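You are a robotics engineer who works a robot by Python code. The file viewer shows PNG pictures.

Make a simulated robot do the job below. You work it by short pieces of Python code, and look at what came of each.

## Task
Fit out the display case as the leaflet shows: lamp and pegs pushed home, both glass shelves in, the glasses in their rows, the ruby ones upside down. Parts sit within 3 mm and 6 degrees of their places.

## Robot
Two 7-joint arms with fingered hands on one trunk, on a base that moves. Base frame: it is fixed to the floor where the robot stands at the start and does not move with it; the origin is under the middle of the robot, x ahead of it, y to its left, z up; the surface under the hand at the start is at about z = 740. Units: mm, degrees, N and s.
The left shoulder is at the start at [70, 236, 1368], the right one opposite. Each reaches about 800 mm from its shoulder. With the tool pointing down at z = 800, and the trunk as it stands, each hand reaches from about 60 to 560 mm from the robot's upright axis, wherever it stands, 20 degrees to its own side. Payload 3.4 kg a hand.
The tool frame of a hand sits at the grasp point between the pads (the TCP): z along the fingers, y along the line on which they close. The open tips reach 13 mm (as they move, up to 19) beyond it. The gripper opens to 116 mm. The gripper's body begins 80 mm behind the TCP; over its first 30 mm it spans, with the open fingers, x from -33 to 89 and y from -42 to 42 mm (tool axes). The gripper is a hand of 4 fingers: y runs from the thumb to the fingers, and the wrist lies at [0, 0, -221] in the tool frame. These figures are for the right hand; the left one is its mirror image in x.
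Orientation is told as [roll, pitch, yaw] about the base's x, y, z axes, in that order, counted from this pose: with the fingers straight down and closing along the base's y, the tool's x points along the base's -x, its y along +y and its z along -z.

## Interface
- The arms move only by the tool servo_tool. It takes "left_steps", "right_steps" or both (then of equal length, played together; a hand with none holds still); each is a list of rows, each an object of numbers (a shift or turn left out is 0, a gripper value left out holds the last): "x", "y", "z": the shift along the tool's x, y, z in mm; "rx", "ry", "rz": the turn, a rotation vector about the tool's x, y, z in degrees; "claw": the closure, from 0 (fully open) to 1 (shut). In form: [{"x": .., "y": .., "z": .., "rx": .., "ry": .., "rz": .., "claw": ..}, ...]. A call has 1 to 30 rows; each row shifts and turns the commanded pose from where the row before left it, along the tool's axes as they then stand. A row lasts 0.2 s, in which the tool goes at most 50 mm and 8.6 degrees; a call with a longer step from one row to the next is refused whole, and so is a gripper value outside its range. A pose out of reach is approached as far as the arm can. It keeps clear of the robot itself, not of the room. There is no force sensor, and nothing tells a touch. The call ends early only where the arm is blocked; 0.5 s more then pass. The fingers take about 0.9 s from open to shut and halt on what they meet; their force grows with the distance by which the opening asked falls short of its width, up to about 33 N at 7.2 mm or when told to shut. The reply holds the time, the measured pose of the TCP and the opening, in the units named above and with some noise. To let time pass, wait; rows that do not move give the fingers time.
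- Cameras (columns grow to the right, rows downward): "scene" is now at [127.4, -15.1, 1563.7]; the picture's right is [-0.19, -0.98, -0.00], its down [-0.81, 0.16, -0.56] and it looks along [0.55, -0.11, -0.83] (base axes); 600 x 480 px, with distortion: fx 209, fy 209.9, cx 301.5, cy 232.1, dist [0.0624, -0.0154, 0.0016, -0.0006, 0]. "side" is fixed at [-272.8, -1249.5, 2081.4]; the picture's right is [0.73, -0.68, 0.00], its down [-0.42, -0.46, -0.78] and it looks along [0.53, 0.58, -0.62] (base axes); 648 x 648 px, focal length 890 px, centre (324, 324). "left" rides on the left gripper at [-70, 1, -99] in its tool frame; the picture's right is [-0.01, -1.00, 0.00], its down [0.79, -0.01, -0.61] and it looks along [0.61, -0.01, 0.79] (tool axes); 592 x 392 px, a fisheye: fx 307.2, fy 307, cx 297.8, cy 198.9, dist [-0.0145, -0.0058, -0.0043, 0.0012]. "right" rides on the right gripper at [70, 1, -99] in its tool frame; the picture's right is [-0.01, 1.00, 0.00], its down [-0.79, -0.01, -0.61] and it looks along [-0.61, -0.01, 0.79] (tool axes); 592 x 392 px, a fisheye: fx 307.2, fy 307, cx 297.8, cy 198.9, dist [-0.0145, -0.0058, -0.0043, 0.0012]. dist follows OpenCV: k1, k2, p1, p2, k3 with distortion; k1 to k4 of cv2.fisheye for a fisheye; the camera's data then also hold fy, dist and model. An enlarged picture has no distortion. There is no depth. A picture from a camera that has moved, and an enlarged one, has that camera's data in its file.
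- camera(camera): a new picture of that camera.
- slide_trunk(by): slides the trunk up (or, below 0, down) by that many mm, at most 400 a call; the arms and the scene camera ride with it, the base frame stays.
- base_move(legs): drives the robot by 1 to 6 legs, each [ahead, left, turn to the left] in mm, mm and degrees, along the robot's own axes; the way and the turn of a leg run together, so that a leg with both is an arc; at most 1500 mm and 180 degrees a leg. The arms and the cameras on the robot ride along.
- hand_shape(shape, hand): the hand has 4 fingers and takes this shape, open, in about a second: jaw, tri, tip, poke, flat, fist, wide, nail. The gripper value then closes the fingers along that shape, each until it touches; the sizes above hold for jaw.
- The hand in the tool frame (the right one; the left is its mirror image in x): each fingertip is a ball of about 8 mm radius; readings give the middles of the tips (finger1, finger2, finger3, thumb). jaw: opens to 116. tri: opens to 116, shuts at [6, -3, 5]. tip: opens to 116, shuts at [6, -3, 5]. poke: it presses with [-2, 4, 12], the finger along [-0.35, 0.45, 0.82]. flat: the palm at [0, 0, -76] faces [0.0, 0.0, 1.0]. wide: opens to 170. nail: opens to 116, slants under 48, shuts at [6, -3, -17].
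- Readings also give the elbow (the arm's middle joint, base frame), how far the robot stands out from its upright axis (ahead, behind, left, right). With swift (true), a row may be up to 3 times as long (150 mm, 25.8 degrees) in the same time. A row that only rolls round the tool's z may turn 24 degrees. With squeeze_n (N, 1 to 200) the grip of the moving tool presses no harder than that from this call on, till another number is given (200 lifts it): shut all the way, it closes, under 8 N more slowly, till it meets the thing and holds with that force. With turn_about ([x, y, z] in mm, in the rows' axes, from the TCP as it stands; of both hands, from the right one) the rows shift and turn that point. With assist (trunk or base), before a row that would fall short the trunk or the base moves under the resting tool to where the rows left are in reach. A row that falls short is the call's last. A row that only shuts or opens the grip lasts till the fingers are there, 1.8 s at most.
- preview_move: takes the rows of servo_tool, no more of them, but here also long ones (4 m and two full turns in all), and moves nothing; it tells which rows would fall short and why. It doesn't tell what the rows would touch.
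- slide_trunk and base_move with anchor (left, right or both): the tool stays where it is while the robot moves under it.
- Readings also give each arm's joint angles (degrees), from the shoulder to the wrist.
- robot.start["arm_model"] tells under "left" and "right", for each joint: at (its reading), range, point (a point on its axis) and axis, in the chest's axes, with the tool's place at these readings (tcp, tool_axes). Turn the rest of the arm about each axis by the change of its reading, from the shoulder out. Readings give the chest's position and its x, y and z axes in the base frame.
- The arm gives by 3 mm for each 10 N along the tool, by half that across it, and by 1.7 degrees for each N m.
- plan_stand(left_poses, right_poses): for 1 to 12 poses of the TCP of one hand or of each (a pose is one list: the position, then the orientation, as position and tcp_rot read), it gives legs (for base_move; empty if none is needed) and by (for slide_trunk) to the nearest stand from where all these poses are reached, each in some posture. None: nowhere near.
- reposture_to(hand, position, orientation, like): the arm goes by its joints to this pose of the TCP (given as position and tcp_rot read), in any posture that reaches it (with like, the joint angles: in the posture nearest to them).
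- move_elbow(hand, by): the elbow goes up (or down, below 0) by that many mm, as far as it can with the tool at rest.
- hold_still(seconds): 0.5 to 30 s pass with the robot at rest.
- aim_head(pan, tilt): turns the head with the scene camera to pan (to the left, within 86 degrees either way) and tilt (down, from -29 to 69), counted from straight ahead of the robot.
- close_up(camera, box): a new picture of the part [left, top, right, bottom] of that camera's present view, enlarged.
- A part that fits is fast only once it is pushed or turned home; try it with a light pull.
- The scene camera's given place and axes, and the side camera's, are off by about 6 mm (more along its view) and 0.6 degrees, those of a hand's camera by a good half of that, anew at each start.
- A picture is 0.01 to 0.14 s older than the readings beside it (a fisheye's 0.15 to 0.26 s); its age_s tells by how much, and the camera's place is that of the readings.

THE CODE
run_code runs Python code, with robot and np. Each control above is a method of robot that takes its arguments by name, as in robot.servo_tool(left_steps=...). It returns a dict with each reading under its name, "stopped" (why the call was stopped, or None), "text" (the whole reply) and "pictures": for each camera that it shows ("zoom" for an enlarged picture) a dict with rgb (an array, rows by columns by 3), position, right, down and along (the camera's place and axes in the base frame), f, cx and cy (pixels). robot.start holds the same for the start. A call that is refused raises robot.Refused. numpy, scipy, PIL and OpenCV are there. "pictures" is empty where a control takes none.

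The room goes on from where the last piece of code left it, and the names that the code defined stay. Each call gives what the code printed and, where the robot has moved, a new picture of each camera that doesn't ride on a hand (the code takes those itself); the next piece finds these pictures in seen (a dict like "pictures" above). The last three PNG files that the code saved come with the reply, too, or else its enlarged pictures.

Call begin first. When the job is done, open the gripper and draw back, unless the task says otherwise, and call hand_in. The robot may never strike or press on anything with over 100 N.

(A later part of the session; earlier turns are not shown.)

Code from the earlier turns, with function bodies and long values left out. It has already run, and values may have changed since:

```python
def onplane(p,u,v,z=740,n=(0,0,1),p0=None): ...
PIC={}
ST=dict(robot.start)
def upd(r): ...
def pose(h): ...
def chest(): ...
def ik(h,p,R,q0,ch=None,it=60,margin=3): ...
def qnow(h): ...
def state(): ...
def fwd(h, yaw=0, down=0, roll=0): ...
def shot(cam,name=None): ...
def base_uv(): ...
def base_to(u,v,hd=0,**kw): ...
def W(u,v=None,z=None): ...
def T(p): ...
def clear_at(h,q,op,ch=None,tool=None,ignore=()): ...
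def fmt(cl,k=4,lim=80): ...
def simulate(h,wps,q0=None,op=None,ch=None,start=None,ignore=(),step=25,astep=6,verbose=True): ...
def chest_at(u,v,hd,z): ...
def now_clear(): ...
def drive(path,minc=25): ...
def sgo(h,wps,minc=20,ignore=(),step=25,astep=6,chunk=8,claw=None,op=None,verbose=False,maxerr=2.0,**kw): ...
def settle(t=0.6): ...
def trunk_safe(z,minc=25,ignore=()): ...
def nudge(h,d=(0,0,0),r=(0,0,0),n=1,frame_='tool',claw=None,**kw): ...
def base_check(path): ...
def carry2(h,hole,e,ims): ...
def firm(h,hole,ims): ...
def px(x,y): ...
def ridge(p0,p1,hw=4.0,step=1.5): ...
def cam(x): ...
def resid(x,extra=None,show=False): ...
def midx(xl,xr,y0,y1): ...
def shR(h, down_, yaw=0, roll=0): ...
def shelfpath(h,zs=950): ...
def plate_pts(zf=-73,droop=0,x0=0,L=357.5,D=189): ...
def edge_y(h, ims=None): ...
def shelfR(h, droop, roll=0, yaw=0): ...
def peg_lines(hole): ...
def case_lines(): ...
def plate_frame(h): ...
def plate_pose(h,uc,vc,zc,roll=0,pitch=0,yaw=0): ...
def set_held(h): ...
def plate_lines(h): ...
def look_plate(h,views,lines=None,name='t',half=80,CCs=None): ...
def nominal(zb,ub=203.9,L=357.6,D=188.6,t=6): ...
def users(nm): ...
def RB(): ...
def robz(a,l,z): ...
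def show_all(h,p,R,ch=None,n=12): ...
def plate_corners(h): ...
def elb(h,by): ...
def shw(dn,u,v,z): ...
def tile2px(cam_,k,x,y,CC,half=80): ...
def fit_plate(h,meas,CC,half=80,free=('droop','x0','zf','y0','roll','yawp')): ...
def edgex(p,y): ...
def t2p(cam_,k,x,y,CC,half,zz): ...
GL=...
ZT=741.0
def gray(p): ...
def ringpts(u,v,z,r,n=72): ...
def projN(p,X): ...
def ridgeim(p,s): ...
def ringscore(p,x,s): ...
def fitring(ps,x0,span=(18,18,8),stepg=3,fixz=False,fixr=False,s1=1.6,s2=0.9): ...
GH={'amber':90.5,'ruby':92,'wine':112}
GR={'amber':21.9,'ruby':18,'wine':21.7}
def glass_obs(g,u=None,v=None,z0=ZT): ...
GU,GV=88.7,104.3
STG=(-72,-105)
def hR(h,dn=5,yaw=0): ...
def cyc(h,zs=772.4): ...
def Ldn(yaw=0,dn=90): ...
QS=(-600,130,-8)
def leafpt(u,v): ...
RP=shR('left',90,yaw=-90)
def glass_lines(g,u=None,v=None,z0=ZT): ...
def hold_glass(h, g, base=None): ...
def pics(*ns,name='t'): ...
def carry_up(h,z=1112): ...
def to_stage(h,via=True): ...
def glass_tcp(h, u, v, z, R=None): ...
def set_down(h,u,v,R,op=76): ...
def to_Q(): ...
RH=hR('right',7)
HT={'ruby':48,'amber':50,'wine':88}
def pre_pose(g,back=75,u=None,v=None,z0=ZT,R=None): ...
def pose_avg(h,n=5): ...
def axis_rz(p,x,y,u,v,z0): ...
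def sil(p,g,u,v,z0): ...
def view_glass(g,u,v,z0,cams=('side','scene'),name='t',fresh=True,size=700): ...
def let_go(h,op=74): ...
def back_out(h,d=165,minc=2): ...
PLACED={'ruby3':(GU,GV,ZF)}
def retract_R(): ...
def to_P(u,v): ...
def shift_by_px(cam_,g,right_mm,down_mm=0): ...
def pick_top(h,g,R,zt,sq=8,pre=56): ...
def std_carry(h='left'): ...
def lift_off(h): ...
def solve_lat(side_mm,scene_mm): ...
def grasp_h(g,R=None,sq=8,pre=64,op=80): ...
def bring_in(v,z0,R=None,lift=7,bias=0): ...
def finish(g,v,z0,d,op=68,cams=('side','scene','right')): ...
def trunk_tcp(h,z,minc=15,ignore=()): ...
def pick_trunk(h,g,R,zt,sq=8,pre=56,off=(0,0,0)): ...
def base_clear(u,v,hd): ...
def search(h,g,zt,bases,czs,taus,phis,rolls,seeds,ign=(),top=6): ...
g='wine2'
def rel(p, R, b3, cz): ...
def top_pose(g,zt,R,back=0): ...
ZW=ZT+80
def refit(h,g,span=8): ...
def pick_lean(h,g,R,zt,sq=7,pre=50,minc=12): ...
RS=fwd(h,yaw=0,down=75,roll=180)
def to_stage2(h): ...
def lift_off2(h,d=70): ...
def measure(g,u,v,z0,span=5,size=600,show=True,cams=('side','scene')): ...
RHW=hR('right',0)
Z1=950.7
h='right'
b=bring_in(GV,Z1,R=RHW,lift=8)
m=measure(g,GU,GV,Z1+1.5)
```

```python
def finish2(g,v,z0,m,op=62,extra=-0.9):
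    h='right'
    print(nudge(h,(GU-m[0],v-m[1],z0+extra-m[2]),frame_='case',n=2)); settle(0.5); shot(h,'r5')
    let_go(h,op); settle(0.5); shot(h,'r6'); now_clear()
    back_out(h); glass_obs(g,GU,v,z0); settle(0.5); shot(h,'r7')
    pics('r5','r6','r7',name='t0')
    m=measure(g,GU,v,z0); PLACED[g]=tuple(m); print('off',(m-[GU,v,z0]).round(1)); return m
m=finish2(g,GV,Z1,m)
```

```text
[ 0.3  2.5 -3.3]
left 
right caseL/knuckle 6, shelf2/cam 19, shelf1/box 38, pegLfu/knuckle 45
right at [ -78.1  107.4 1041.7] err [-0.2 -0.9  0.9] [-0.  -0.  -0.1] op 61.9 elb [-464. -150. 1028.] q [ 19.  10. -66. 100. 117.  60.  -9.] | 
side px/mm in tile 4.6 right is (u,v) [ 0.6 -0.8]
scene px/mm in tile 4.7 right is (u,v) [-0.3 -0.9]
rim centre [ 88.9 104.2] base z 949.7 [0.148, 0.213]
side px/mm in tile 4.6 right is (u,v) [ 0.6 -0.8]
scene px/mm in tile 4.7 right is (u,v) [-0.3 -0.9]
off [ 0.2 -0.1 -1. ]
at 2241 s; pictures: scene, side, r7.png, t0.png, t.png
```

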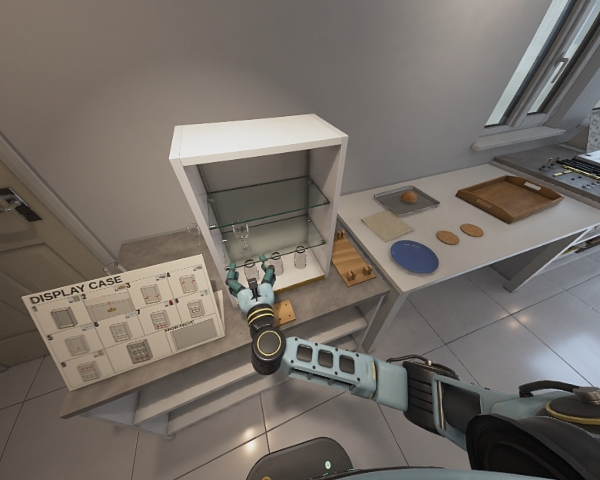

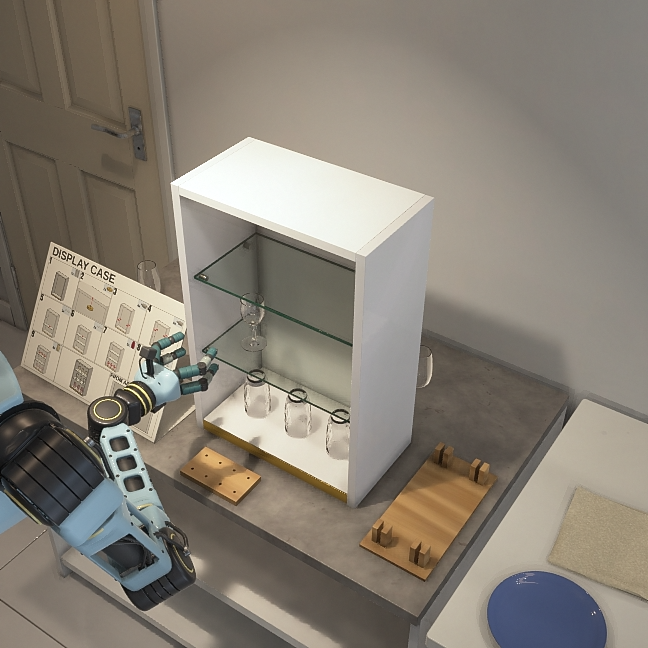

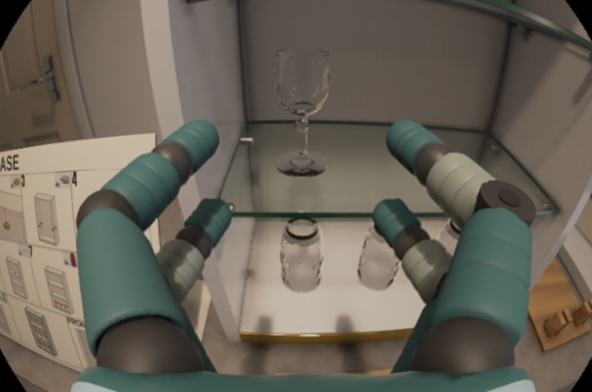

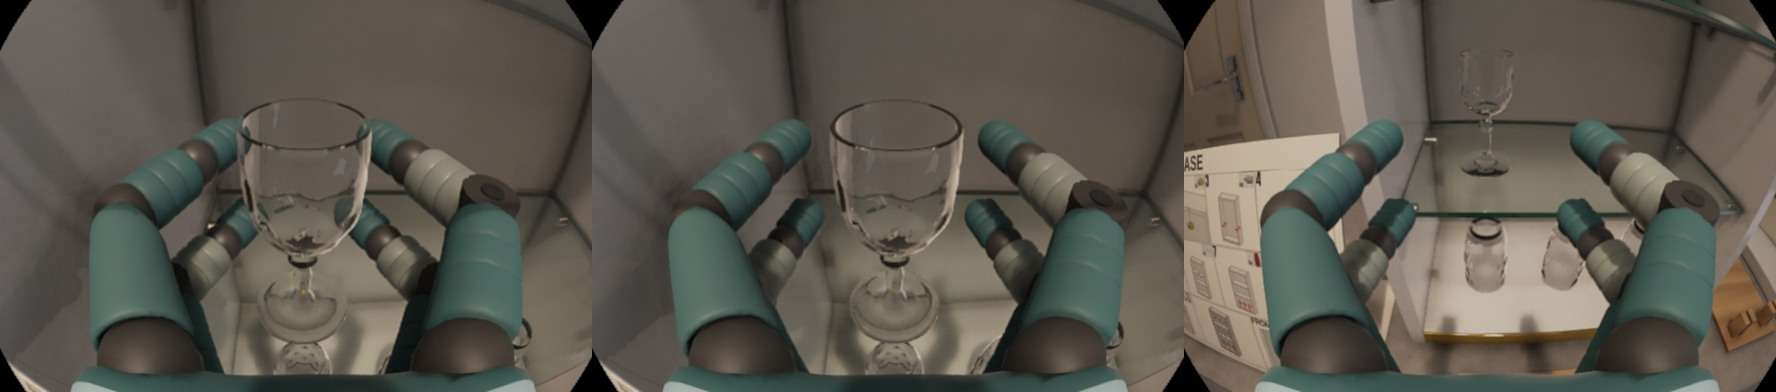

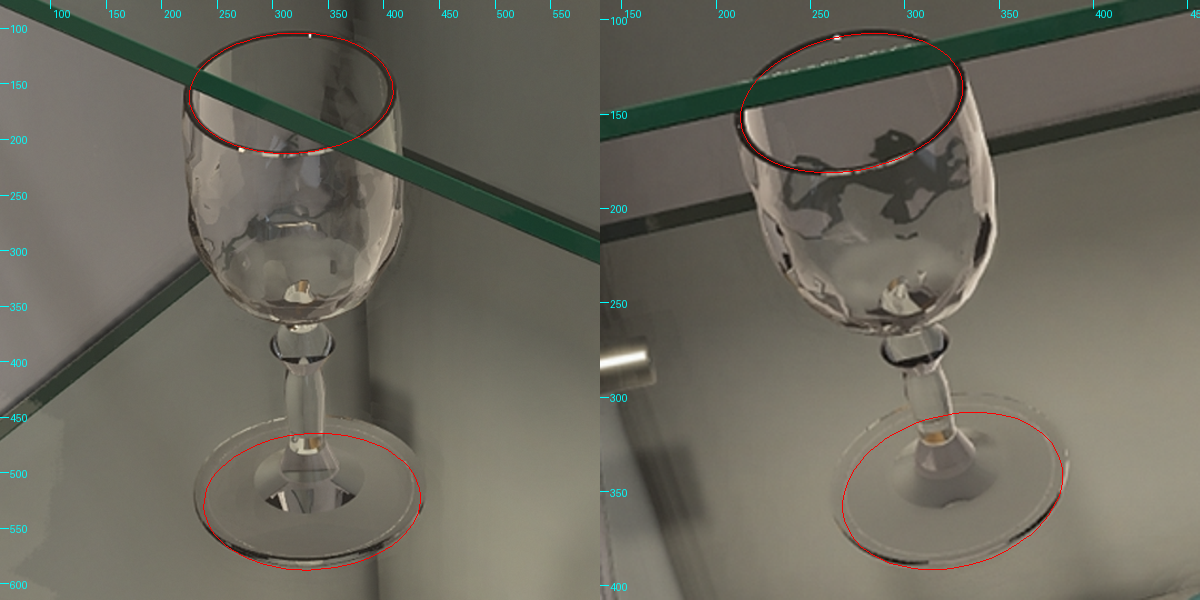

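```python
def retract_R():
    z=chest()[0][2]-262; P_,R_=pose('right'); t=T(P_)
    sgo('right',[(W(-110,t[1],t[2]),R_),(W(-170,-105,z),RH)],minc=15)
retract_R()
h='left'; g='wine1'
drive([(-760,QS[1]+30,QS[2])],minc=20)
trunk_safe(1425,minc=30)
sgo(h,[(robz(181,654,1125),shR('left',90,yaw=base_uv()[2]))],minc=40)
upd(robot.aim_head(pan=60,tilt=45))
ROUTE=[(-900,350,-45),(-750,700,-90),(-520,900,-90),(-430,982,-90),(-230,990,-90),(-130,1015,-102),(-20,1030,-122),(100,1020,-135)]
print(base_check(ROUTE)); print([round(base_clear(*b_)) for b_ in ROUTE])
ch_=chest_at(100,1018,-135,1150); R1=shR('left',90,yaw=-135)
p0=ch_[0]+ch_[1]@np.array([178,654,-300.]); print(T(p0))
simulate(h,[(W(*GL[g],850),R1),(W(*GL[g],825),R1)],ch=ch_,start=(p0,R1),ignore=(g,))
```

```text
right at [-170.3 -104.4 1019.3] err [-0.3  0.6 -1.3] [ 0.3 -0.2  0.1] op 61.8 elb [-577. -338. 1126.] q [  2.  60. -54. 131. 123.  54.   8.] | 
base path: 
base None [-761.4  160.3   -8.1]
trunk: 
chest z 1423.8
left at [-489.4  780.5 1126.5] err [-0.9 -1.1  1.5] [ 0.1  0.2 -0.2] op 68.1 elb [-689.  636. 1529.] q [ 34. 123. -81.  94. 121. -51. -38.] | 
base path: wall/lknuckle -63, wall2/lwrist -59, cabinet/relbow -17, handle/ltip -7, table/BASE 34, leaf/ltip 101
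-62.63321849594706
[449, 317, 117, 35, 27, 49, 46, 35]
[434.1 427.2 850. ]
  sim [419.  318.1 850. ] ikerr 0.0 dq 8 [ 32.  99. -63.  60. 113. -69. -41.] elb [ 411.  606. 1172.] | wall/elbow 44, wall2/elbow 66
  sim [419.  318.1 825. ] ikerr 0.0 dq 3 [ 31.  96. -65.  58. 114. -66. -42.] elb [ 406.  601. 1160.] | wall/knuckle 69, table/tip 70
at 2253 s; pictures: scene, side
```

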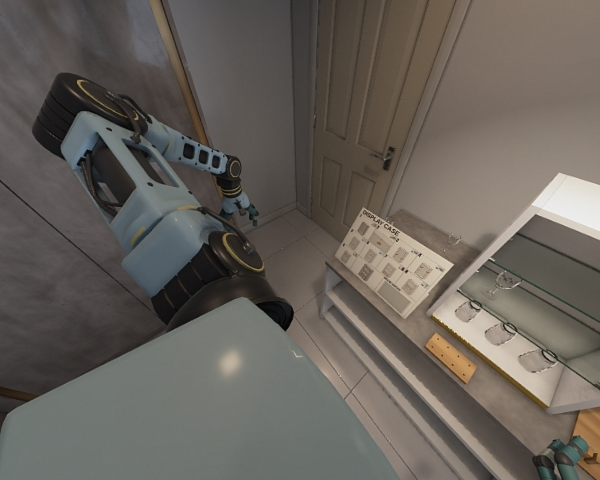

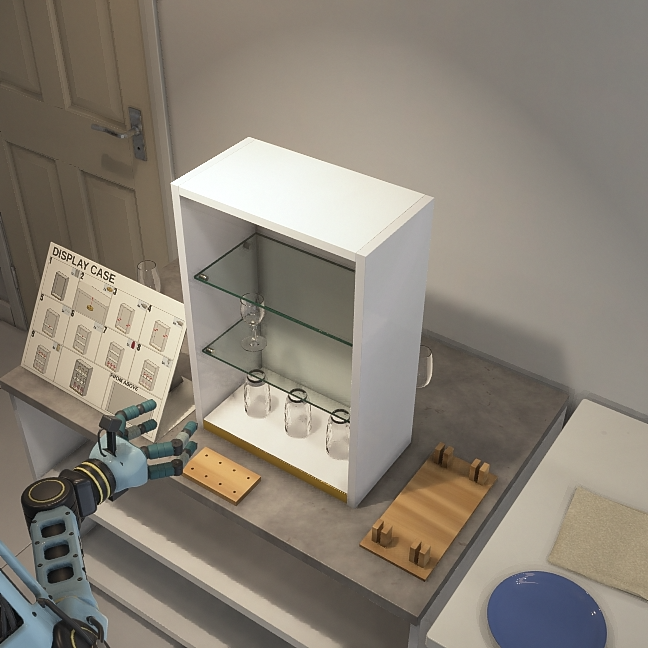

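```python
def route_eval(path,qs=None,cz=None,start=None,verbose=True):
    qs=qs or {hh:qnow(hh) for hh in('left','right')}; cz=cz or chest()[0][2]
    prev=np.array(start if start is not None else base_uv(),float); worst=1e9
    for w in path:
        w=np.array(w,float); out={}; bc=1e9
        for s in np.linspace(0,1,9)[1:]:
            b_=prev+(w-prev)*s; ch_=chest_at(*b_,cz); bc=min(bc,base_clear(*b_))
            for hh in qs:
                for k,val in clear_at(hh,qs[hh],ST[hh+'_opening'],ch_).items():
                    if k not in out or val[0]<out[k][0]: out[k]=(val[0],hh[0]+val[1])
        if verbose: print(w,'base',round(bc),fmt(out))
        worst=min(worst,bc,min(v[0] for v in out.values())); prev=w
    return worst
route_eval(ROUTE)
b_=base_uv(); chn=chest()
qRt,e=ik('right',*pose('right'),np.array([-12,25,-20,131,140,25,-10.]),chn); print(qRt.round(0),e)
qLt,e=ik('left',robz(300,520,1125),shR('left',90,yaw=b_[2]),qnow('left'),chn); print(qLt.round(0),e)
route_eval(ROUTE,{'left':qLt,'right':qRt})
```

```text
[-900.  350.  -45.] base 350 
[-750.  700.  -90.] base 317 
[-520.  900.  -90.] base 117 
[-430.  982.  -90.] base 35 
[-230.  990.  -90.] base 27 handle/ldist 52
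[-130. 1015. -102.] base 15 wall/lbox 26, wall2/lbox 44, handle/ldist 50
[ -20. 1030. -122.] base 46 cabinet/relbow 13, wall/lbox 27, wall2/lbox 49
[ 100. 1020. -135.] base 35 cabinet/relbow -43, wall/lelbow 42, wall2/lelbow 60
[-27.  32. -20. 131. 127.  28. -19.] 0.022730518631423762
[ 20. 115. -53. 112. 104. -54.   1.] 0.003817855849598468
[-900.  350.  -45.] base 350 
[-750.  700.  -90.] base 317 
[-520.  900.  -90.] base 117 
[-430.  982.  -90.] base 35 
[-230.  990.  -90.] base 27 
[-130. 1015. -102.] base 15 
[ -20. 1030. -122.] base 46 cabinet/relbow -22
[ 100. 1020. -135.] base 35 cabinet/relbow -13, wall/lelbow 69
at 2253 s; pictures: none, as the robot has not moved
```

```python
ROUTE=[(-900,350,-45),(-750,700,-90),(-520,900,-90),(-430,982,-90),(-250,982,-90),(-80,1005,-90),(10,1035,-115),(100,1020,-135)]
RRf=fwd('right',yaw=b_[2]+8,down=7)
pRf=robz(640,-120,chn[0][2]-262)
r=simulate('right',[(pRf,RRf)])
qRt,e=ik('right',pRf,RRf,np.array([30,25,-55,85,135,45,0.]),chn); print(qRt.round(0),e)
route_eval(ROUTE,{'left':qLt,'right':qRt})
```

```text
sim [-145.3  -50.2 1161.8] ikerr 0.0 dq 6 [ 30.  32. -55.  95. 141.  39.  -5.] elb [-612. -225. 1221.] | 
[ 30.  33. -56.  95. 141.  40.  -5.] 0.000341415002859466
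[-900.  350.  -45.] base 350 
[-750.  700.  -90.] base 317 
[-520.  900.  -90.] base 117 
[-430.  982.  -90.] base 35 
[-250.  982.  -90.] base 35 
[ -80. 1005.  -90.] base 30 wall/lbox 59, wall2/lbox 76
[  10. 1035. -115.] base 56 wall2/lelbow 60, wall/lbox 64
[ 100. 1020. -135.] base 35 wall/lelbow 52, wall2/lelbow 64
at 2253 s; pictures: none, as the robot has not moved
```

```python
def drive2(path,minc=20):
    for w in path:
        c_=route_eval([w],verbose=False)
        if c_<minc: route_eval([w]); raise RuntimeError('too tight %.0f'%c_)
        r=base_to(*w)
        if r and r['stopped']: raise RuntimeError(r['stopped'])
def R_fwd(): 
    b=base_uv(); sgo('right',[(robz(640,-120,chest()[0][2]-262),fwd('right',yaw=b[2]+8,down=7))],minc=30)
def R_back():
    b=base_uv(); sgo('right',[(robz(459,-173,chest()[0][2]-262),fwd('right',yaw=b[2]+8,down=7))],minc=30)
drive2(ROUTE[:2]); R_fwd()
sgo(h,[(robz(300,520,1125),shR('left',90,yaw=base_uv()[2]))],minc=40)
drive2(ROUTE[2:]); upd(robot.aim_head(pan=45,tilt=45)); now_clear(); state(); p=shot(h,'l3')
```

```text
base None [-901.5  349.9  -45.4]
base None [-749.9  700.9  -89.5]
right at [-862.6   60.8 1162.8] err [2.3 0.9 0.6] [0.1 0.2 0.1] op 61.8 elb [-1110.   492.  1218.] q [ 29.  32. -54.  96. 141.  40.  -6.] | 
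left at [-228.1  405.5 1123.4] err [-1.1 -0.4 -1.6] [ 0.3 -0.2 -0.1] op 68.1 elb [-259.  658. 1515.] q [ 23. 115. -56. 112. 103. -55.   1.] | 
base None [-521.3  895.4  -89.4]
base None [-426.6  987.1  -89.5]
base None [-253.3  982.3  -89.2]
base None [ -74.6 1006.9  -89.9]
base stopped in leg 1: the robot was blocked (the scanner: something stands in an arm's way); the commanded pose is now the measured one [  -5.9 1027.6  -90.3]
Traceback (most recent call last):
  File "code333", line 13, in <module>
    drive2(ROUTE[2:]); upd(robot.aim_head(pan=45,tilt=45)); now_clear(); state(); p=shot(h,'l3')
    ~~~~~~^^^^^^^^^^^
  File "code333", line 6, in drive2
    if r and r['stopped']: raise RuntimeError(r['stopped'])
                           ^^^^^^^^^^^^^^^^^^^^^^^^^^^^^^^^
RuntimeError: stopped in leg 1: the robot was blocked (the scanner: something stands in an arm's way); the commanded pose is now the measured one
at 2280 s; pictures: scene, side
```

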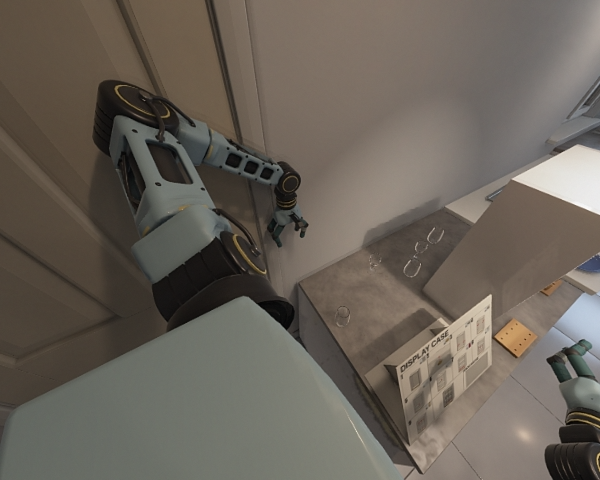

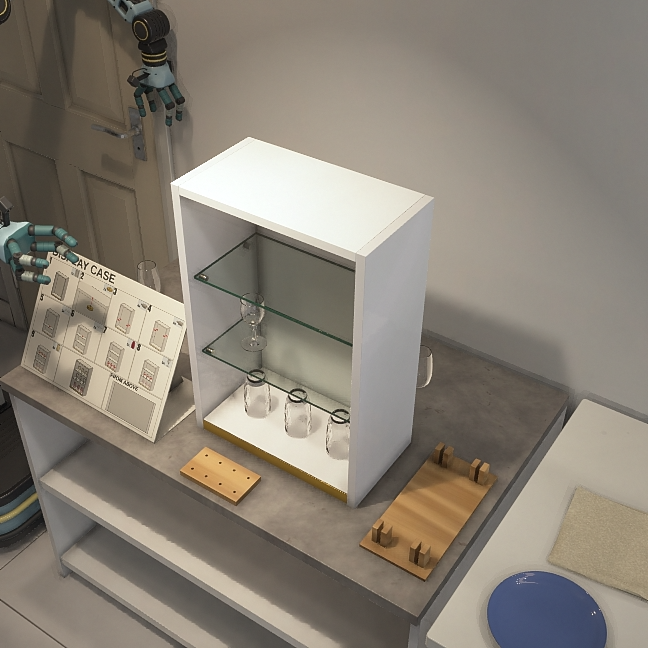

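```python
state(); now_clear(); print(ST['text'][:600])
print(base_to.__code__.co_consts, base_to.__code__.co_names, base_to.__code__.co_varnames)
r=upd(robot.base_move(legs=[[0,-70,0]])); print(r['stopped'],base_uv()); now_clear()
```

```text
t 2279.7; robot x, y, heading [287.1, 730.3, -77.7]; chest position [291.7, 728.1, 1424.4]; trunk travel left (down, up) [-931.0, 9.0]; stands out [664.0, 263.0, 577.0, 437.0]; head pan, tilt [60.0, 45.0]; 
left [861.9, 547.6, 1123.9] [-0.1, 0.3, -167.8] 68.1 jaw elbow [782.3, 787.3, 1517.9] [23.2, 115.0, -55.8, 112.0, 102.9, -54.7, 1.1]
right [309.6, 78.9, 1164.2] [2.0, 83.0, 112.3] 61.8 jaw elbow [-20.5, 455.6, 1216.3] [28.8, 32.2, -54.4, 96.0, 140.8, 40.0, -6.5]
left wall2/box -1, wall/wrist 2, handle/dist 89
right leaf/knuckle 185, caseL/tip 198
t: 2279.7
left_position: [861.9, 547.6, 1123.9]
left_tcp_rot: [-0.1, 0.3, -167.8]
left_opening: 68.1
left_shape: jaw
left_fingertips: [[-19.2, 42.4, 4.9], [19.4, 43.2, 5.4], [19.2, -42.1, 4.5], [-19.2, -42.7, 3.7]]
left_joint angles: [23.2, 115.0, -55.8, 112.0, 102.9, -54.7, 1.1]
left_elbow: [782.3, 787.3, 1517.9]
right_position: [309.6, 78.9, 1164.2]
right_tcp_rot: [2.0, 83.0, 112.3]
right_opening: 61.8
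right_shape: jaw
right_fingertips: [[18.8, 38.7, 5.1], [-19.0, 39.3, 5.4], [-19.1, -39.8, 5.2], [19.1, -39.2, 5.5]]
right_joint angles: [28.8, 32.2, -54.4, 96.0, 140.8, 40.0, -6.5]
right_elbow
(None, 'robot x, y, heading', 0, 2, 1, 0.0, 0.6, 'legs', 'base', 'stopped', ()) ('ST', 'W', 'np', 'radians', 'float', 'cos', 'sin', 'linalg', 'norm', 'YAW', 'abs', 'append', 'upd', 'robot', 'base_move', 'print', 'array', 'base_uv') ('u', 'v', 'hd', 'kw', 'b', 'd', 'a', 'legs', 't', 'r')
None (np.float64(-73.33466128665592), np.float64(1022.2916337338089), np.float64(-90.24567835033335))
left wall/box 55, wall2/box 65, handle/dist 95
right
at 2282 s; pictures: scene, side
```

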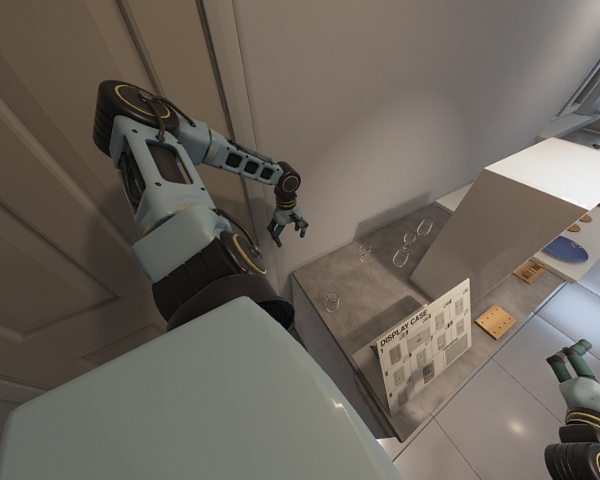

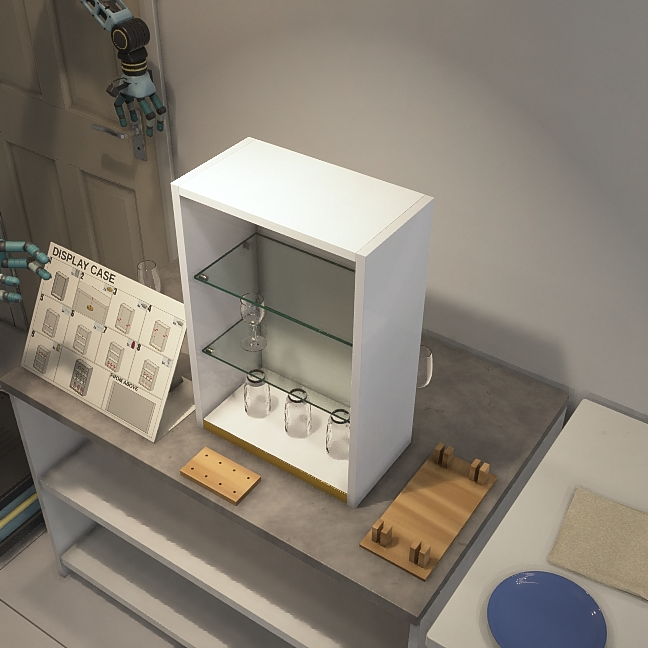

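```python
def route_eval(path,qs=None,cz=None,start=None,verbose=True):
    qs=qs or {hh:qnow(hh) for hh in('left','right')}; cz=cz or chest()[0][2]
    prev=np.array(start if start is not None else base_uv(),float); worst=1e9
    for w in path:
        w=np.array(w,float); out={}; bc=1e9; mid=np.r_[w[:2],prev[2]]
        n1=max(2,int(np.linalg.norm(w[:2]-prev[:2])/40)+1); n2=max(1,int(abs(w[2]-prev[2])/4)+1)
        bs=[prev+(mid-prev)*s for s in np.linspace(0,1,n1+1)[1:]]+[mid+(w-mid)*s for s in np.linspace(0,1,n2+1)[1:]]
        for b_ in bs:
            ch_=chest_at(*b_,cz); bc=min(bc,base_clear(*b_))
            for hh in qs:
                for k,val in clear_at(hh,qs[hh],ST[hh+'_opening'],ch_).items():
                    if k not in out or val[0]<out[k][0]: out[k]=(val[0],hh[0]+val[1])
        if verbose: print(w,'base',round(bc),fmt(out))
        worst=min(worst,bc,min([v[0] for v in out.values()]+[1e9])); prev=w
    return worst
RT2=[(-70,1022,-115),(15,1030,-135),(100,1020,-135)]
print(route_eval(RT2), base_check(RT2))
```

```text
[ -70. 1022. -115.] base 43 wall/lbox 55, wall2/lbox 66
[  15. 1030. -135.] base 44 wall2/lelbow 55, cabinet/relbow 66, wall/lelbow 67
[ 100. 1020. -135.] base 35 wall/lelbow 64, cabinet/relbow 69
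base path: table/BASE 35, wall/lbox 55, wall2/lelbow 55, cabinet/relbow 66, handle/ldist 99, leaf/ltip 118
35.28217920640884 35.28217920640884
at 2282 s; pictures: none, as the robot has not moved
```

```python
drive(RT2,minc=25); upd(robot.aim_head(pan=60,tilt=45))
R1=shR('left',90,yaw=-135)
sgo(h,[(W(400,400,1120),R1),(W(*GL[g],1120),R1)],minc=30,verbose=True)
trunk_tcp(h,ZW+4+75,minc=25)
refit(h,g); now_clear(); view_glass(g,*GL[g],ZT,cams=('left',),size=500)
```

```text
base path: table/BASE 35, wall/lbox 55, wall2/lelbow 55, cabinet/relbow 66, handle/ldist 99, leaf/ltip 118
base None [ -69.9 1025.8 -115.1]
base None [  16.1 1027.3 -134.9]
base None [ 101.8 1028.8 -135.1]
  sim [ 400.  400. 1120.] ikerr 0.0 dq 5 [ 30. 116. -73.  89. 119. -54. -33.] elb [ 430.  652. 1510.] | wall/elbow 50, wall2/elbow 73
  sim [ 419.   318.1 1120. ] ikerr 0.0 dq 9 [ 30.  97. -59.  57. 112. -69. -42.] elb [ 407.  607. 1439.] | wall/elbow 53, wall2/elbow 79
left at [ 415.9  320.2 1119.1] err [-3.1  2.1 -0.9] [0.2 0.1 0.1] op 68.1 elb [ 407.  608. 1442.] q [ 31.  98. -62.  58. 113. -69. -42.] | 
trunk: wine1/ltip 36, wall/lknuckle 72
chest z 1205.5
fit [420.1 318.7 853.5  21.7] [0.263]
left wine1/tip 34, wall/elbow 70, wall2/elbow 108, amberB/tip 116
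right cabinet/elbow 83
left px/mm in tile 5.2 right is (u,v) [0.7 0.7]
at 2297 s; pictures: scene, side, l3.png, t.png
```

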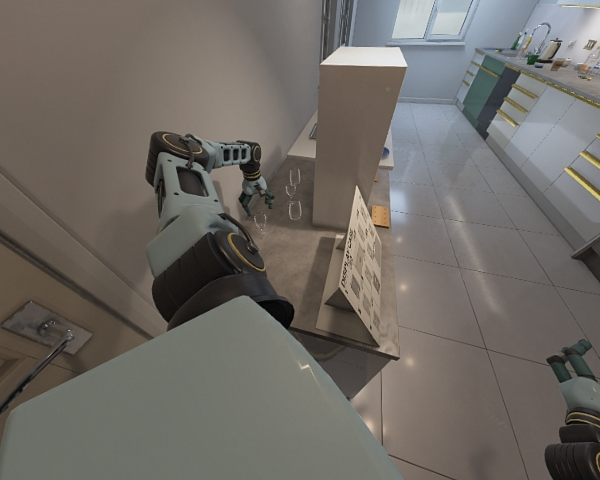

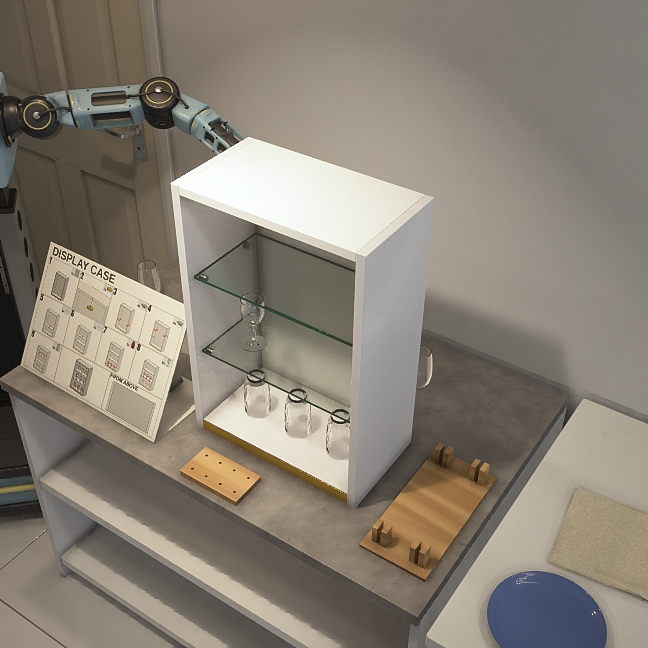

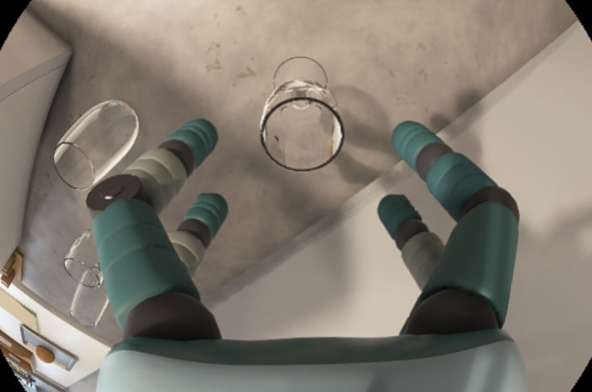

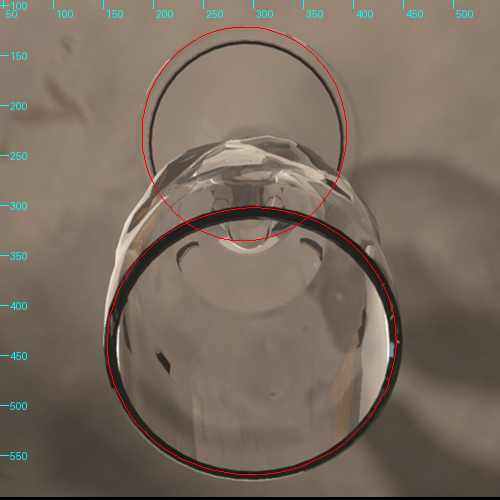

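```python
pick_lean(h,g,R1,ZW)
```

```text
left at [420.1 319.3 870.8] err [0.  0.6 0.8] [ 0.2 -0.1  0.1] op 68.1 elb [ 402.  605. 1207.] q [ 28.  94. -62.  55. 114. -66. -44.] | wine1/tip 14
fit [419.6 317.7 853.5  21.7] [0.209]
left at [420.3 318.3 825.4] err [0.7 0.6 0.4] [-0.4  0.5 -0. ] op 68.1 elb [ 388.  595. 1181.] q [ 27.  88. -63.  48. 115. -62. -46.] | 
[420.5 317.6 825.1] [[-18.4, 23.3, 4.2], [18.6, 21.7, 4.2], [18.6, -21.4, 4.2], [-18.6, -22.2, 4.9]] 29.9
left at [420.4 317.2 839.3] err [-0.1 -0.4  0.2] [-0.1 -0.1 -0.1] op 30.0 elb [ 392.  599. 1187.] q [ 27.  90. -63.  50. 114. -63. -45.] | table/HELD 13
trunk: table/lHELD 13, wall/lknuckle 73
chest z 1245.8
30.1
at 2307 s; pictures: scene, side, l5.png, l6.png, t.png
```

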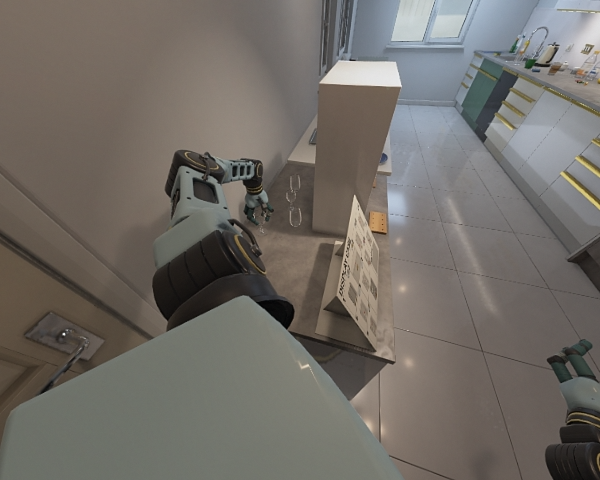

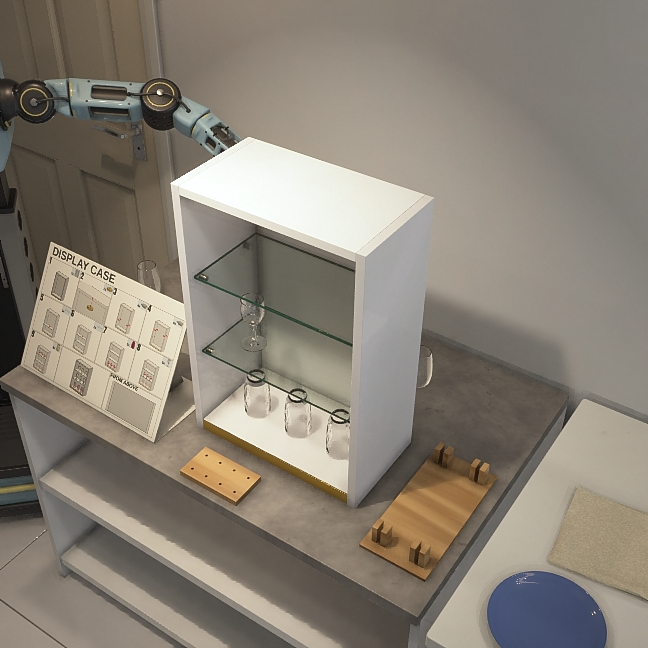

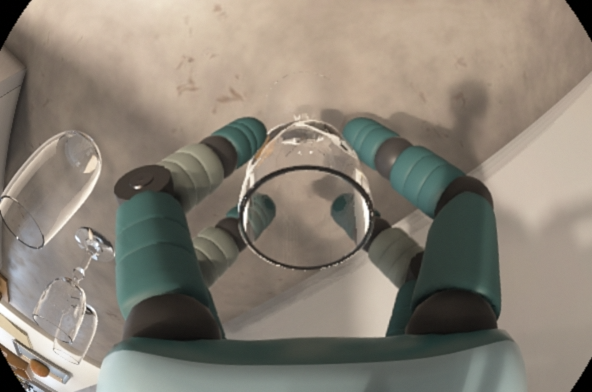

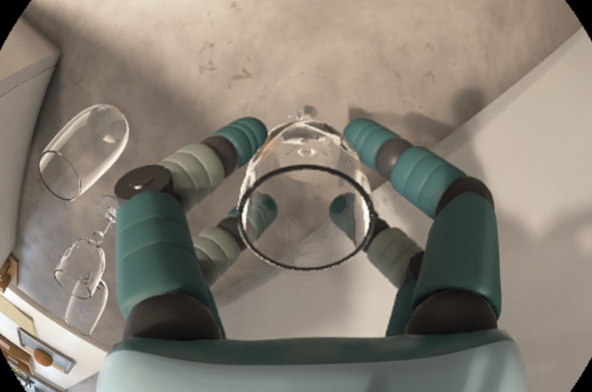

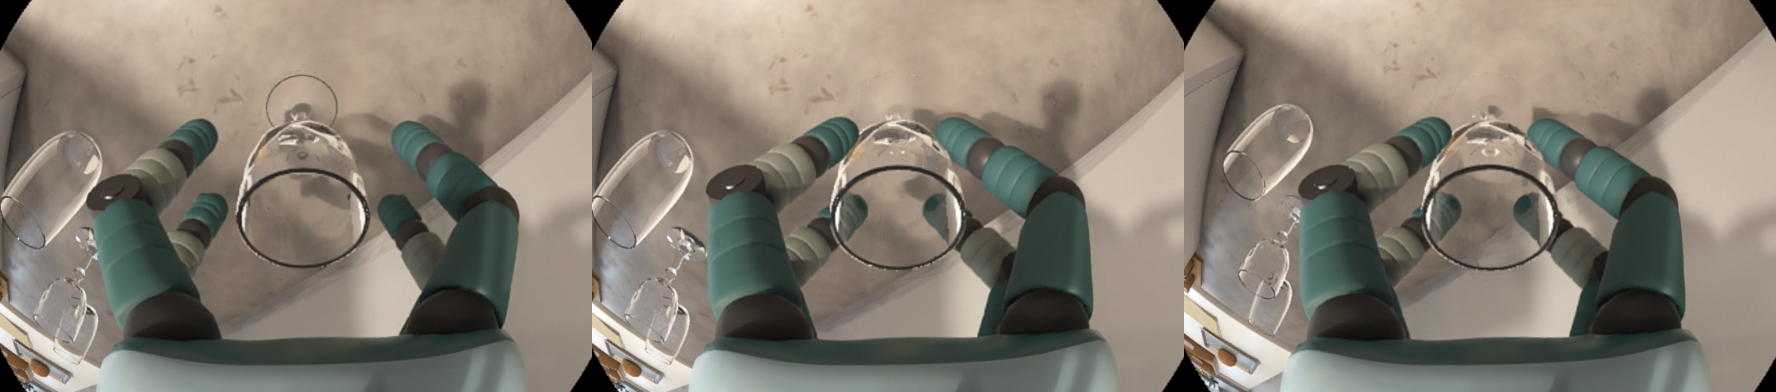

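```python
BACK=[(15,1030,-115),(-70,1022,-90),(-250,982,-90),(-430,982,-90),(-520,900,-90),(-750,750,-90)]
def L_travel(R,z=1140):
    sgo('left',[(robz(300,520,z),R)],minc=30,step=15,astep=4)
trunk_safe(1425,minc=15)
P_,R_=pose(h); sgo(h,[(W(400,400,1120),R1)],minc=25,step=15)
L_travel(R1)
print(route_eval(BACK))
# column size from an earlier side view (base at -458.5,-377.5,-80.3)
ps_=shot('side'); c0,C0=chest_at(-458.5,-377.5,-80.3,0)
for zz in (1150,1200,1250,1300): print(zz,[(C0.T@(onplane(ps_,x_,y_,z=zz)-c0))[:2].round(0).tolist() for x_,y_ in((225,425),(275,450),(190,563),(138,533))])
```

```text
trunk: table/lHELD 54, wall/lknuckle 72
chest z 1425.9
left at [ 400.1  400.2 1119.6] err [ 0.1  0.2 -0.4] [-0.1 -0.1  0.1] op 30.1 elb [ 413.  646. 1528.] q [ 20. 118. -69.  89. 126. -50. -36.] | 
left at [ 257.   449.5 1142.3] err [1.  0.8 2.3] [ 0.4  0.3 -0. ] op 29.8 elb [ 391.  645. 1561.] q [ 11. 124. -49. 114. 114. -48.  -4.] | 
[  15. 1030. -115.] base 44 cabinet/relbow 64, wall2/lelbow 78
[ -70. 1022.  -90.] base 43 wall/lbox 58, wall2/lbox 65
[-250.  982.  -90.] base 26 
[-430.  982.  -90.] base 35 leaf/lHELD 50
[-520.  900.  -90.] base 56 leaf/lHELD 47
[-750.  750.  -90.] base 138 
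26.194294641239622
1150 [[-214.0, 224.0], [-124.0, 209.0], [-132.0, -10.0], [-218.0, 2.0]]
1200 [[-186.0, 180.0], [-101.0, 167.0], [-108.0, -41.0], [-190.0, -29.0]]
1250 [[-158.0, 137.0], [-78.0, 124.0], [-85.0, -72.0], [-161.0, -61.0]]
1300 [[-130.0, 94.0], [-55.0, 82.0], [-61.0, -102.0], [-133.0, -92.0]]
at 2315 s; pictures: scene, side
```

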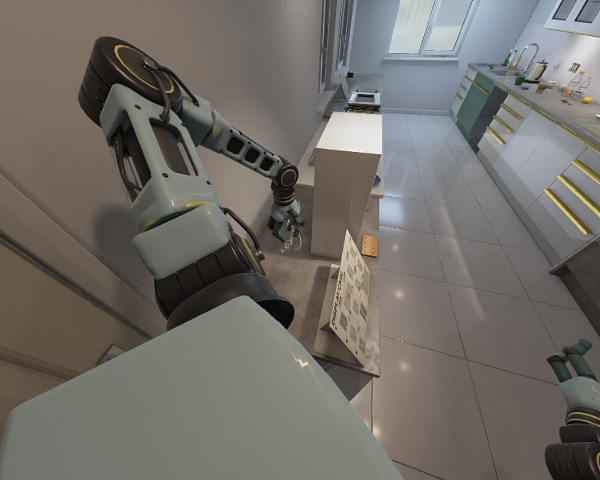

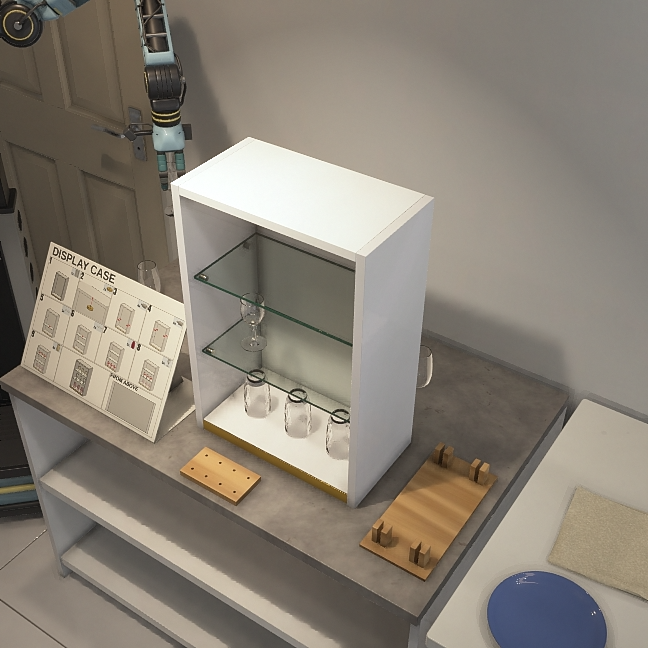

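```python
drive2(BACK,minc=18)
R_back()
sgo(h,[(robz(181,654,1130),RP)],minc=30,step=15,astep=4)
upd(robot.aim_head(pan=70,tilt=45))
to_stage(h); set_down(h,*STG,RP,op=70); lift_off(h)
to_Q(); drive([QS],minc=20); trunk_safe(1105,minc=20)
m=measure(g,*GL[g],ZT,size=450)
```

```text
base None [   9.  1024.5 -114.8]
base None [ -67.5 1024.6  -90.1]
base None [-253.3  980.5  -89.8]
base None [-424.7  981.2  -90.1]
base None [-522.2  901.8  -90. ]
base None [-751.8  749.5  -90.5]
right at [-930.1  293.2 1162.7] err [-1.  1. -1.] [0.1 0.2 0.2] op 61.8 elb [-1208.   668.  1264.] q [ -0.  59. -51. 131. 124.  53.   7.] | 
left at [ -99.5  563.5 1131.8] err [0.1 1.2 1.8] [0.1 0.  0.1] op 29.7 elb [-270.  730. 1540.] q [ 27. 123. -78.  94. 127. -48. -40.] | 
base path: caseT/lwrist 39, caseR/lknuckle 59, shelf2/ldist 71, pegRfu/ldist 88, caseL/lbox 93, shelf1/lHELD 123
base None [-804.1  750.9  -90.3]
base None [-799.7   71.2  -90.9]
base None [-741.    85.7  -89.5]
trunk: table/lHELD 39, caseT/lwrist 39, shelf2/lbox 46, shelf1/lbox 49
chest z 1159.5
left at [ -71.8 -105.3  836.1] err [-0.6 -0.8 -1. ] [ 0.2 -0.1  0.1] op 29.5 elb [-246.   60. 1250.] q [ 27. 117. -80.  88. 127. -47. -42.] | table/HELD 10, shelf1/box 30, caseR/knuckle 48
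left at [ -70.  -103.5  823.7] err [ 1.3  1.  -0.7] [ 0.2 -0.2  0.1] op 28.7 elb [-244.   58. 1245.] q [ 27. 116. -80.  87. 126. -46. -42.] | table/HELD -3, shelf1/box 29, caseF/HELD 46
base [ -70.5 -103.6  739.3]
left at [ -71.8 -102.2  909.2] err [-1.6  1.2  0.6] [0. 0. 0.] op 68.7 elb [-267.   78. 1283.] q [ 30. 126. -74.  91. 128. -56. -42.] | shelf2/wrist 38, wine1/tip 45, caseR/knuckle 45
base path: shelf2/lwrist 40, wine1/ltip 44, caseR/lknuckle 48, shelf1/lknuckle 57, pegRfl/lknuckle 70, pegRfu/lwrist 72
base None [-895.5   90.2  -89.4]
base None [-903.1  168.5   -7.3]
base None [-628.9  127.3   -8.1]
base path: wine1/rtip 70, table/rtip 130, pegboard/rtip 137, rack/rtip 143
base None [-599.   129.4   -7.9]
trunk: wine1/rtip 58, table/rtip 72
chest z 1104.2
side px/mm in tile 3.6 right is (u,v) [ 0.6 -0.8]
scene px/mm in tile 3.7 right is (u,v) [-0.3 -0.9]
rim centre [ -70.7 -104.3] base z 740.8 [0.266, 0.276]
side px/mm in tile 3.6 right is (u,v) [ 0.6 -0.8]
scene px/mm in tile 3.7 right is (u,v) [-0.3 -0.9]
at 2371 s; pictures: scene, side, d2.png, t0.png, t.png
```

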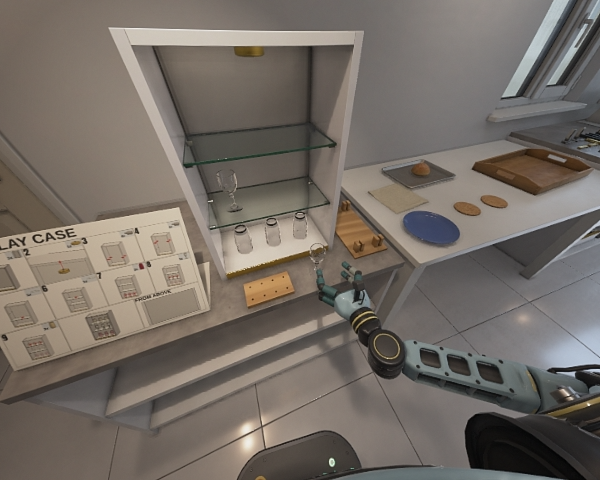

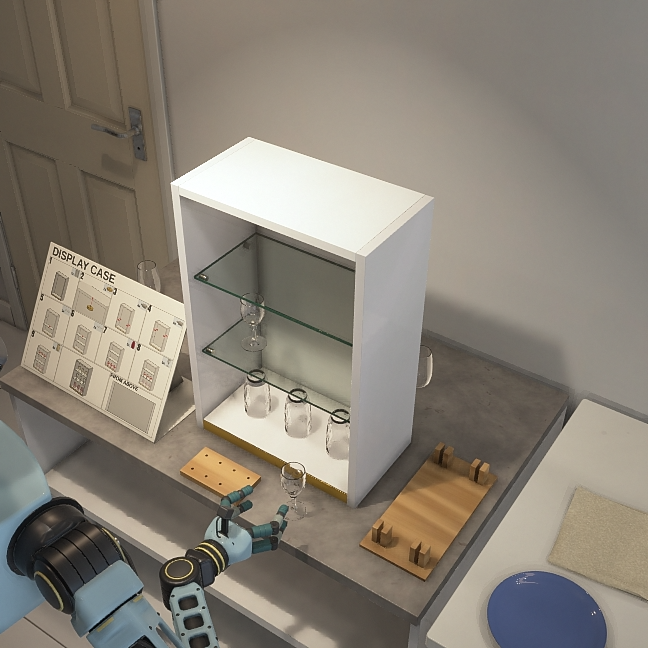

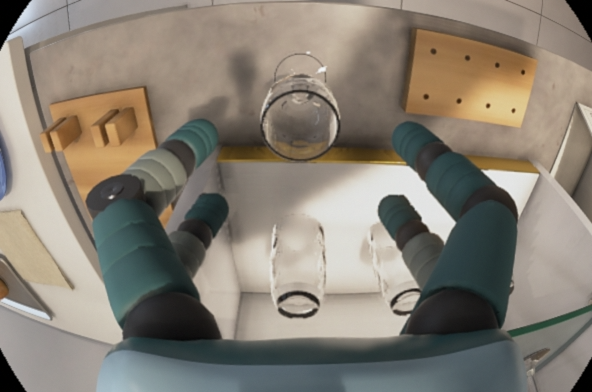

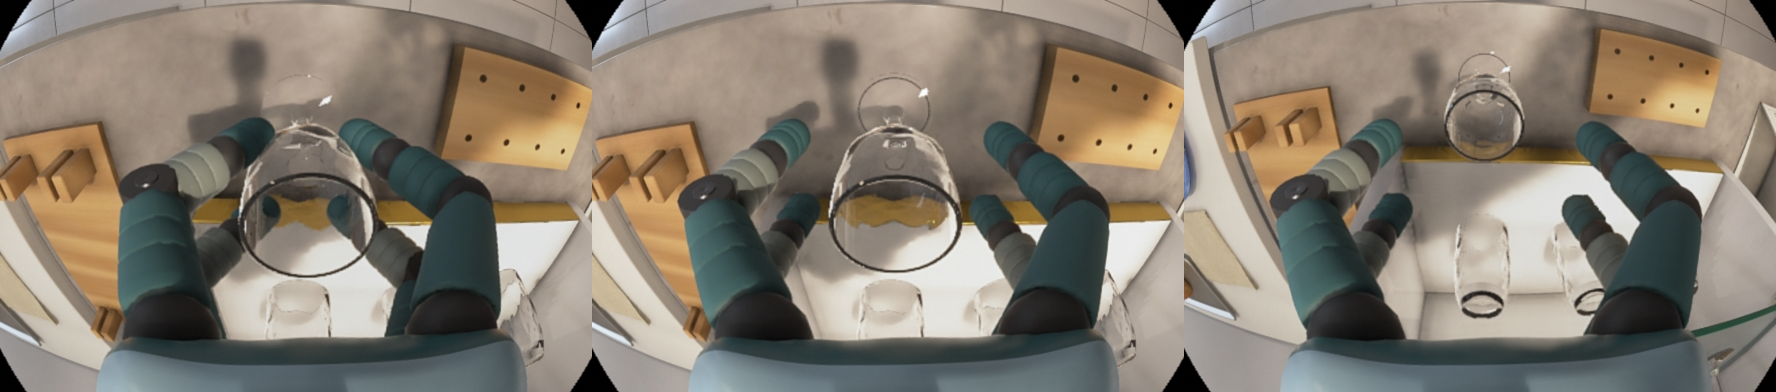

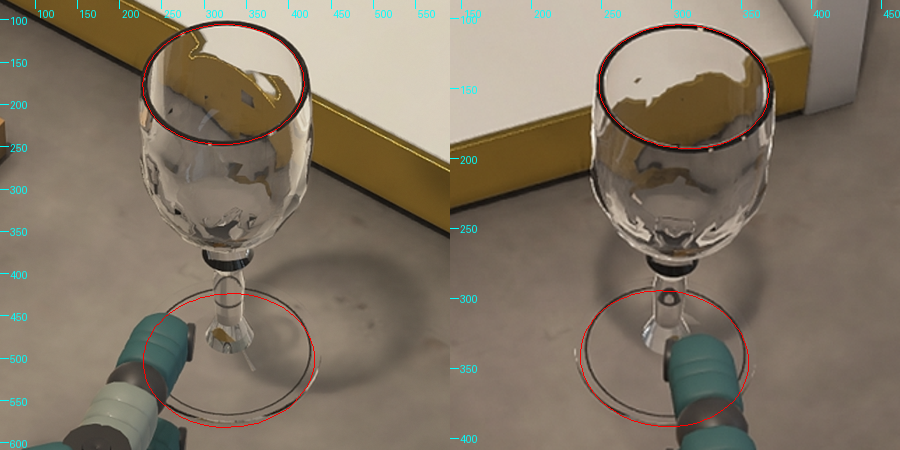

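```python
def approach_place(g,v,z0,R,sq,pre,op,bias=0):
    h='right'; grasp_h(g,R=R,sq=sq,pre=pre,op=op); b=bring_in(v,z0,R=R,lift=8,bias=bias)
    pics('r2','r3','r4',name='t0'); m=measure(g,*b,size=450)
    if np.linalg.norm(m-b)>7: raise RuntimeError('fit far from model')
    print(nudge(h,(GU-m[0],v-m[1],z0+1.5-m[2]),frame_='case',n=3)); settle(0.5)
    return measure(g,GU,v,z0+1.5,size=450)
GL[g]=[float(m[0]),float(m[1])]; glass_obs(g); h='right'
m=approach_place(g,0,Z1,RHW,7,56,74,bias=-2)
```

```text
right at [-143.2 -105.9  825.3] err [ 1.  -1.6  0.3] [ 0.1 -0.2 -0. ] op 73.8 elb [-568. -315.  916.] q [  1.  52. -52. 120. 108.  50.  18.] | wine1/tip 46, table/dist 55
right at [ -74.2 -104.2  824.1] err [ 0.1  0.1 -0.9] [ 0.2  0.3 -0. ] op 73.8 elb [-529. -290.  895.] q [ 10.  43. -51. 109. 115.  43.  14.] | table/box 40, pegboard/knuckle 54
[ -74.1 -104.1  824.1] [[18.6, 28.4, 5.7], [-19.2, 22.8, 3.9], [-18.5, -22.8, 3.4], [18.2, -27.4, 3.9]] 36.6
{'g': 'wine1', 'b': array([-83.1,   0.4,   3.7]), 'ax': array([ 1., -0., -0.])}
right at [ -74.  -102.2  837.6] err [ 0.1  1.8 -0.5] [ 0.  -0.1  0.1] op 36.3 elb [-526. -295.  902.] q [ 10.  44. -50. 111. 118.  43.  11.] | table/HELD 12, caseF/HELD 45
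right at [ -75.2 -105.5  866.3] err [-1.  -1.3 -1.2] [-0.3 -0.1 -0. ] op 36.7 elb [-526. -303.  911.] q [ 12.  47. -49. 117. 125.  44.   5.] | table/HELD 41, caseF/HELD 49
trunk: table/rHELD 41, caseF/rHELD 49, shelf1/rHELD 62, caseR/rtip 77
chest z 1281.8
right at [  83.6    2.1 1042.5] err [-1.7  2.   0.7] [0.1 0.2 0.3] op 36.0 elb [-392. -168. 1072.] q [ 36.  12. -53.  74. 125.  37.   0.] | shelf1/HELD 9, shelf2/cam 19, wine2/dist 31
model base [ 86.9   2.1 959.4]
side px/mm in tile 3.5 right is (u,v) [ 0.6 -0.8]
scene px/mm in tile 3.5 right is (u,v) [-0.3 -0.9]
rim centre [85.9 -0.4] base z 959.4 [0.16, 0.201]
side px/mm in tile 3.5 right is (u,v) [ 0.6 -0.8]
scene px/mm in tile 3.5 right is (u,v) [-0.3 -0.9]
[ 4.  -1.8 -6.8]
side px/mm in tile 3.5 right is (u,v) [ 0.6 -0.8]
scene px/mm in tile 3.5 right is (u,v) [-0.3 -0.9]
rim centre [88.3 -0.7] base z 952.4 [0.209, 0.163]
side px/mm in tile 3.5 right is (u,v) [ 0.6 -0.8]
scene px/mm in tile 3.5 right is (u,v) [-0.3 -0.9]
at 2393 s; pictures: scene, side, r4.png, t0.png, t.png
```

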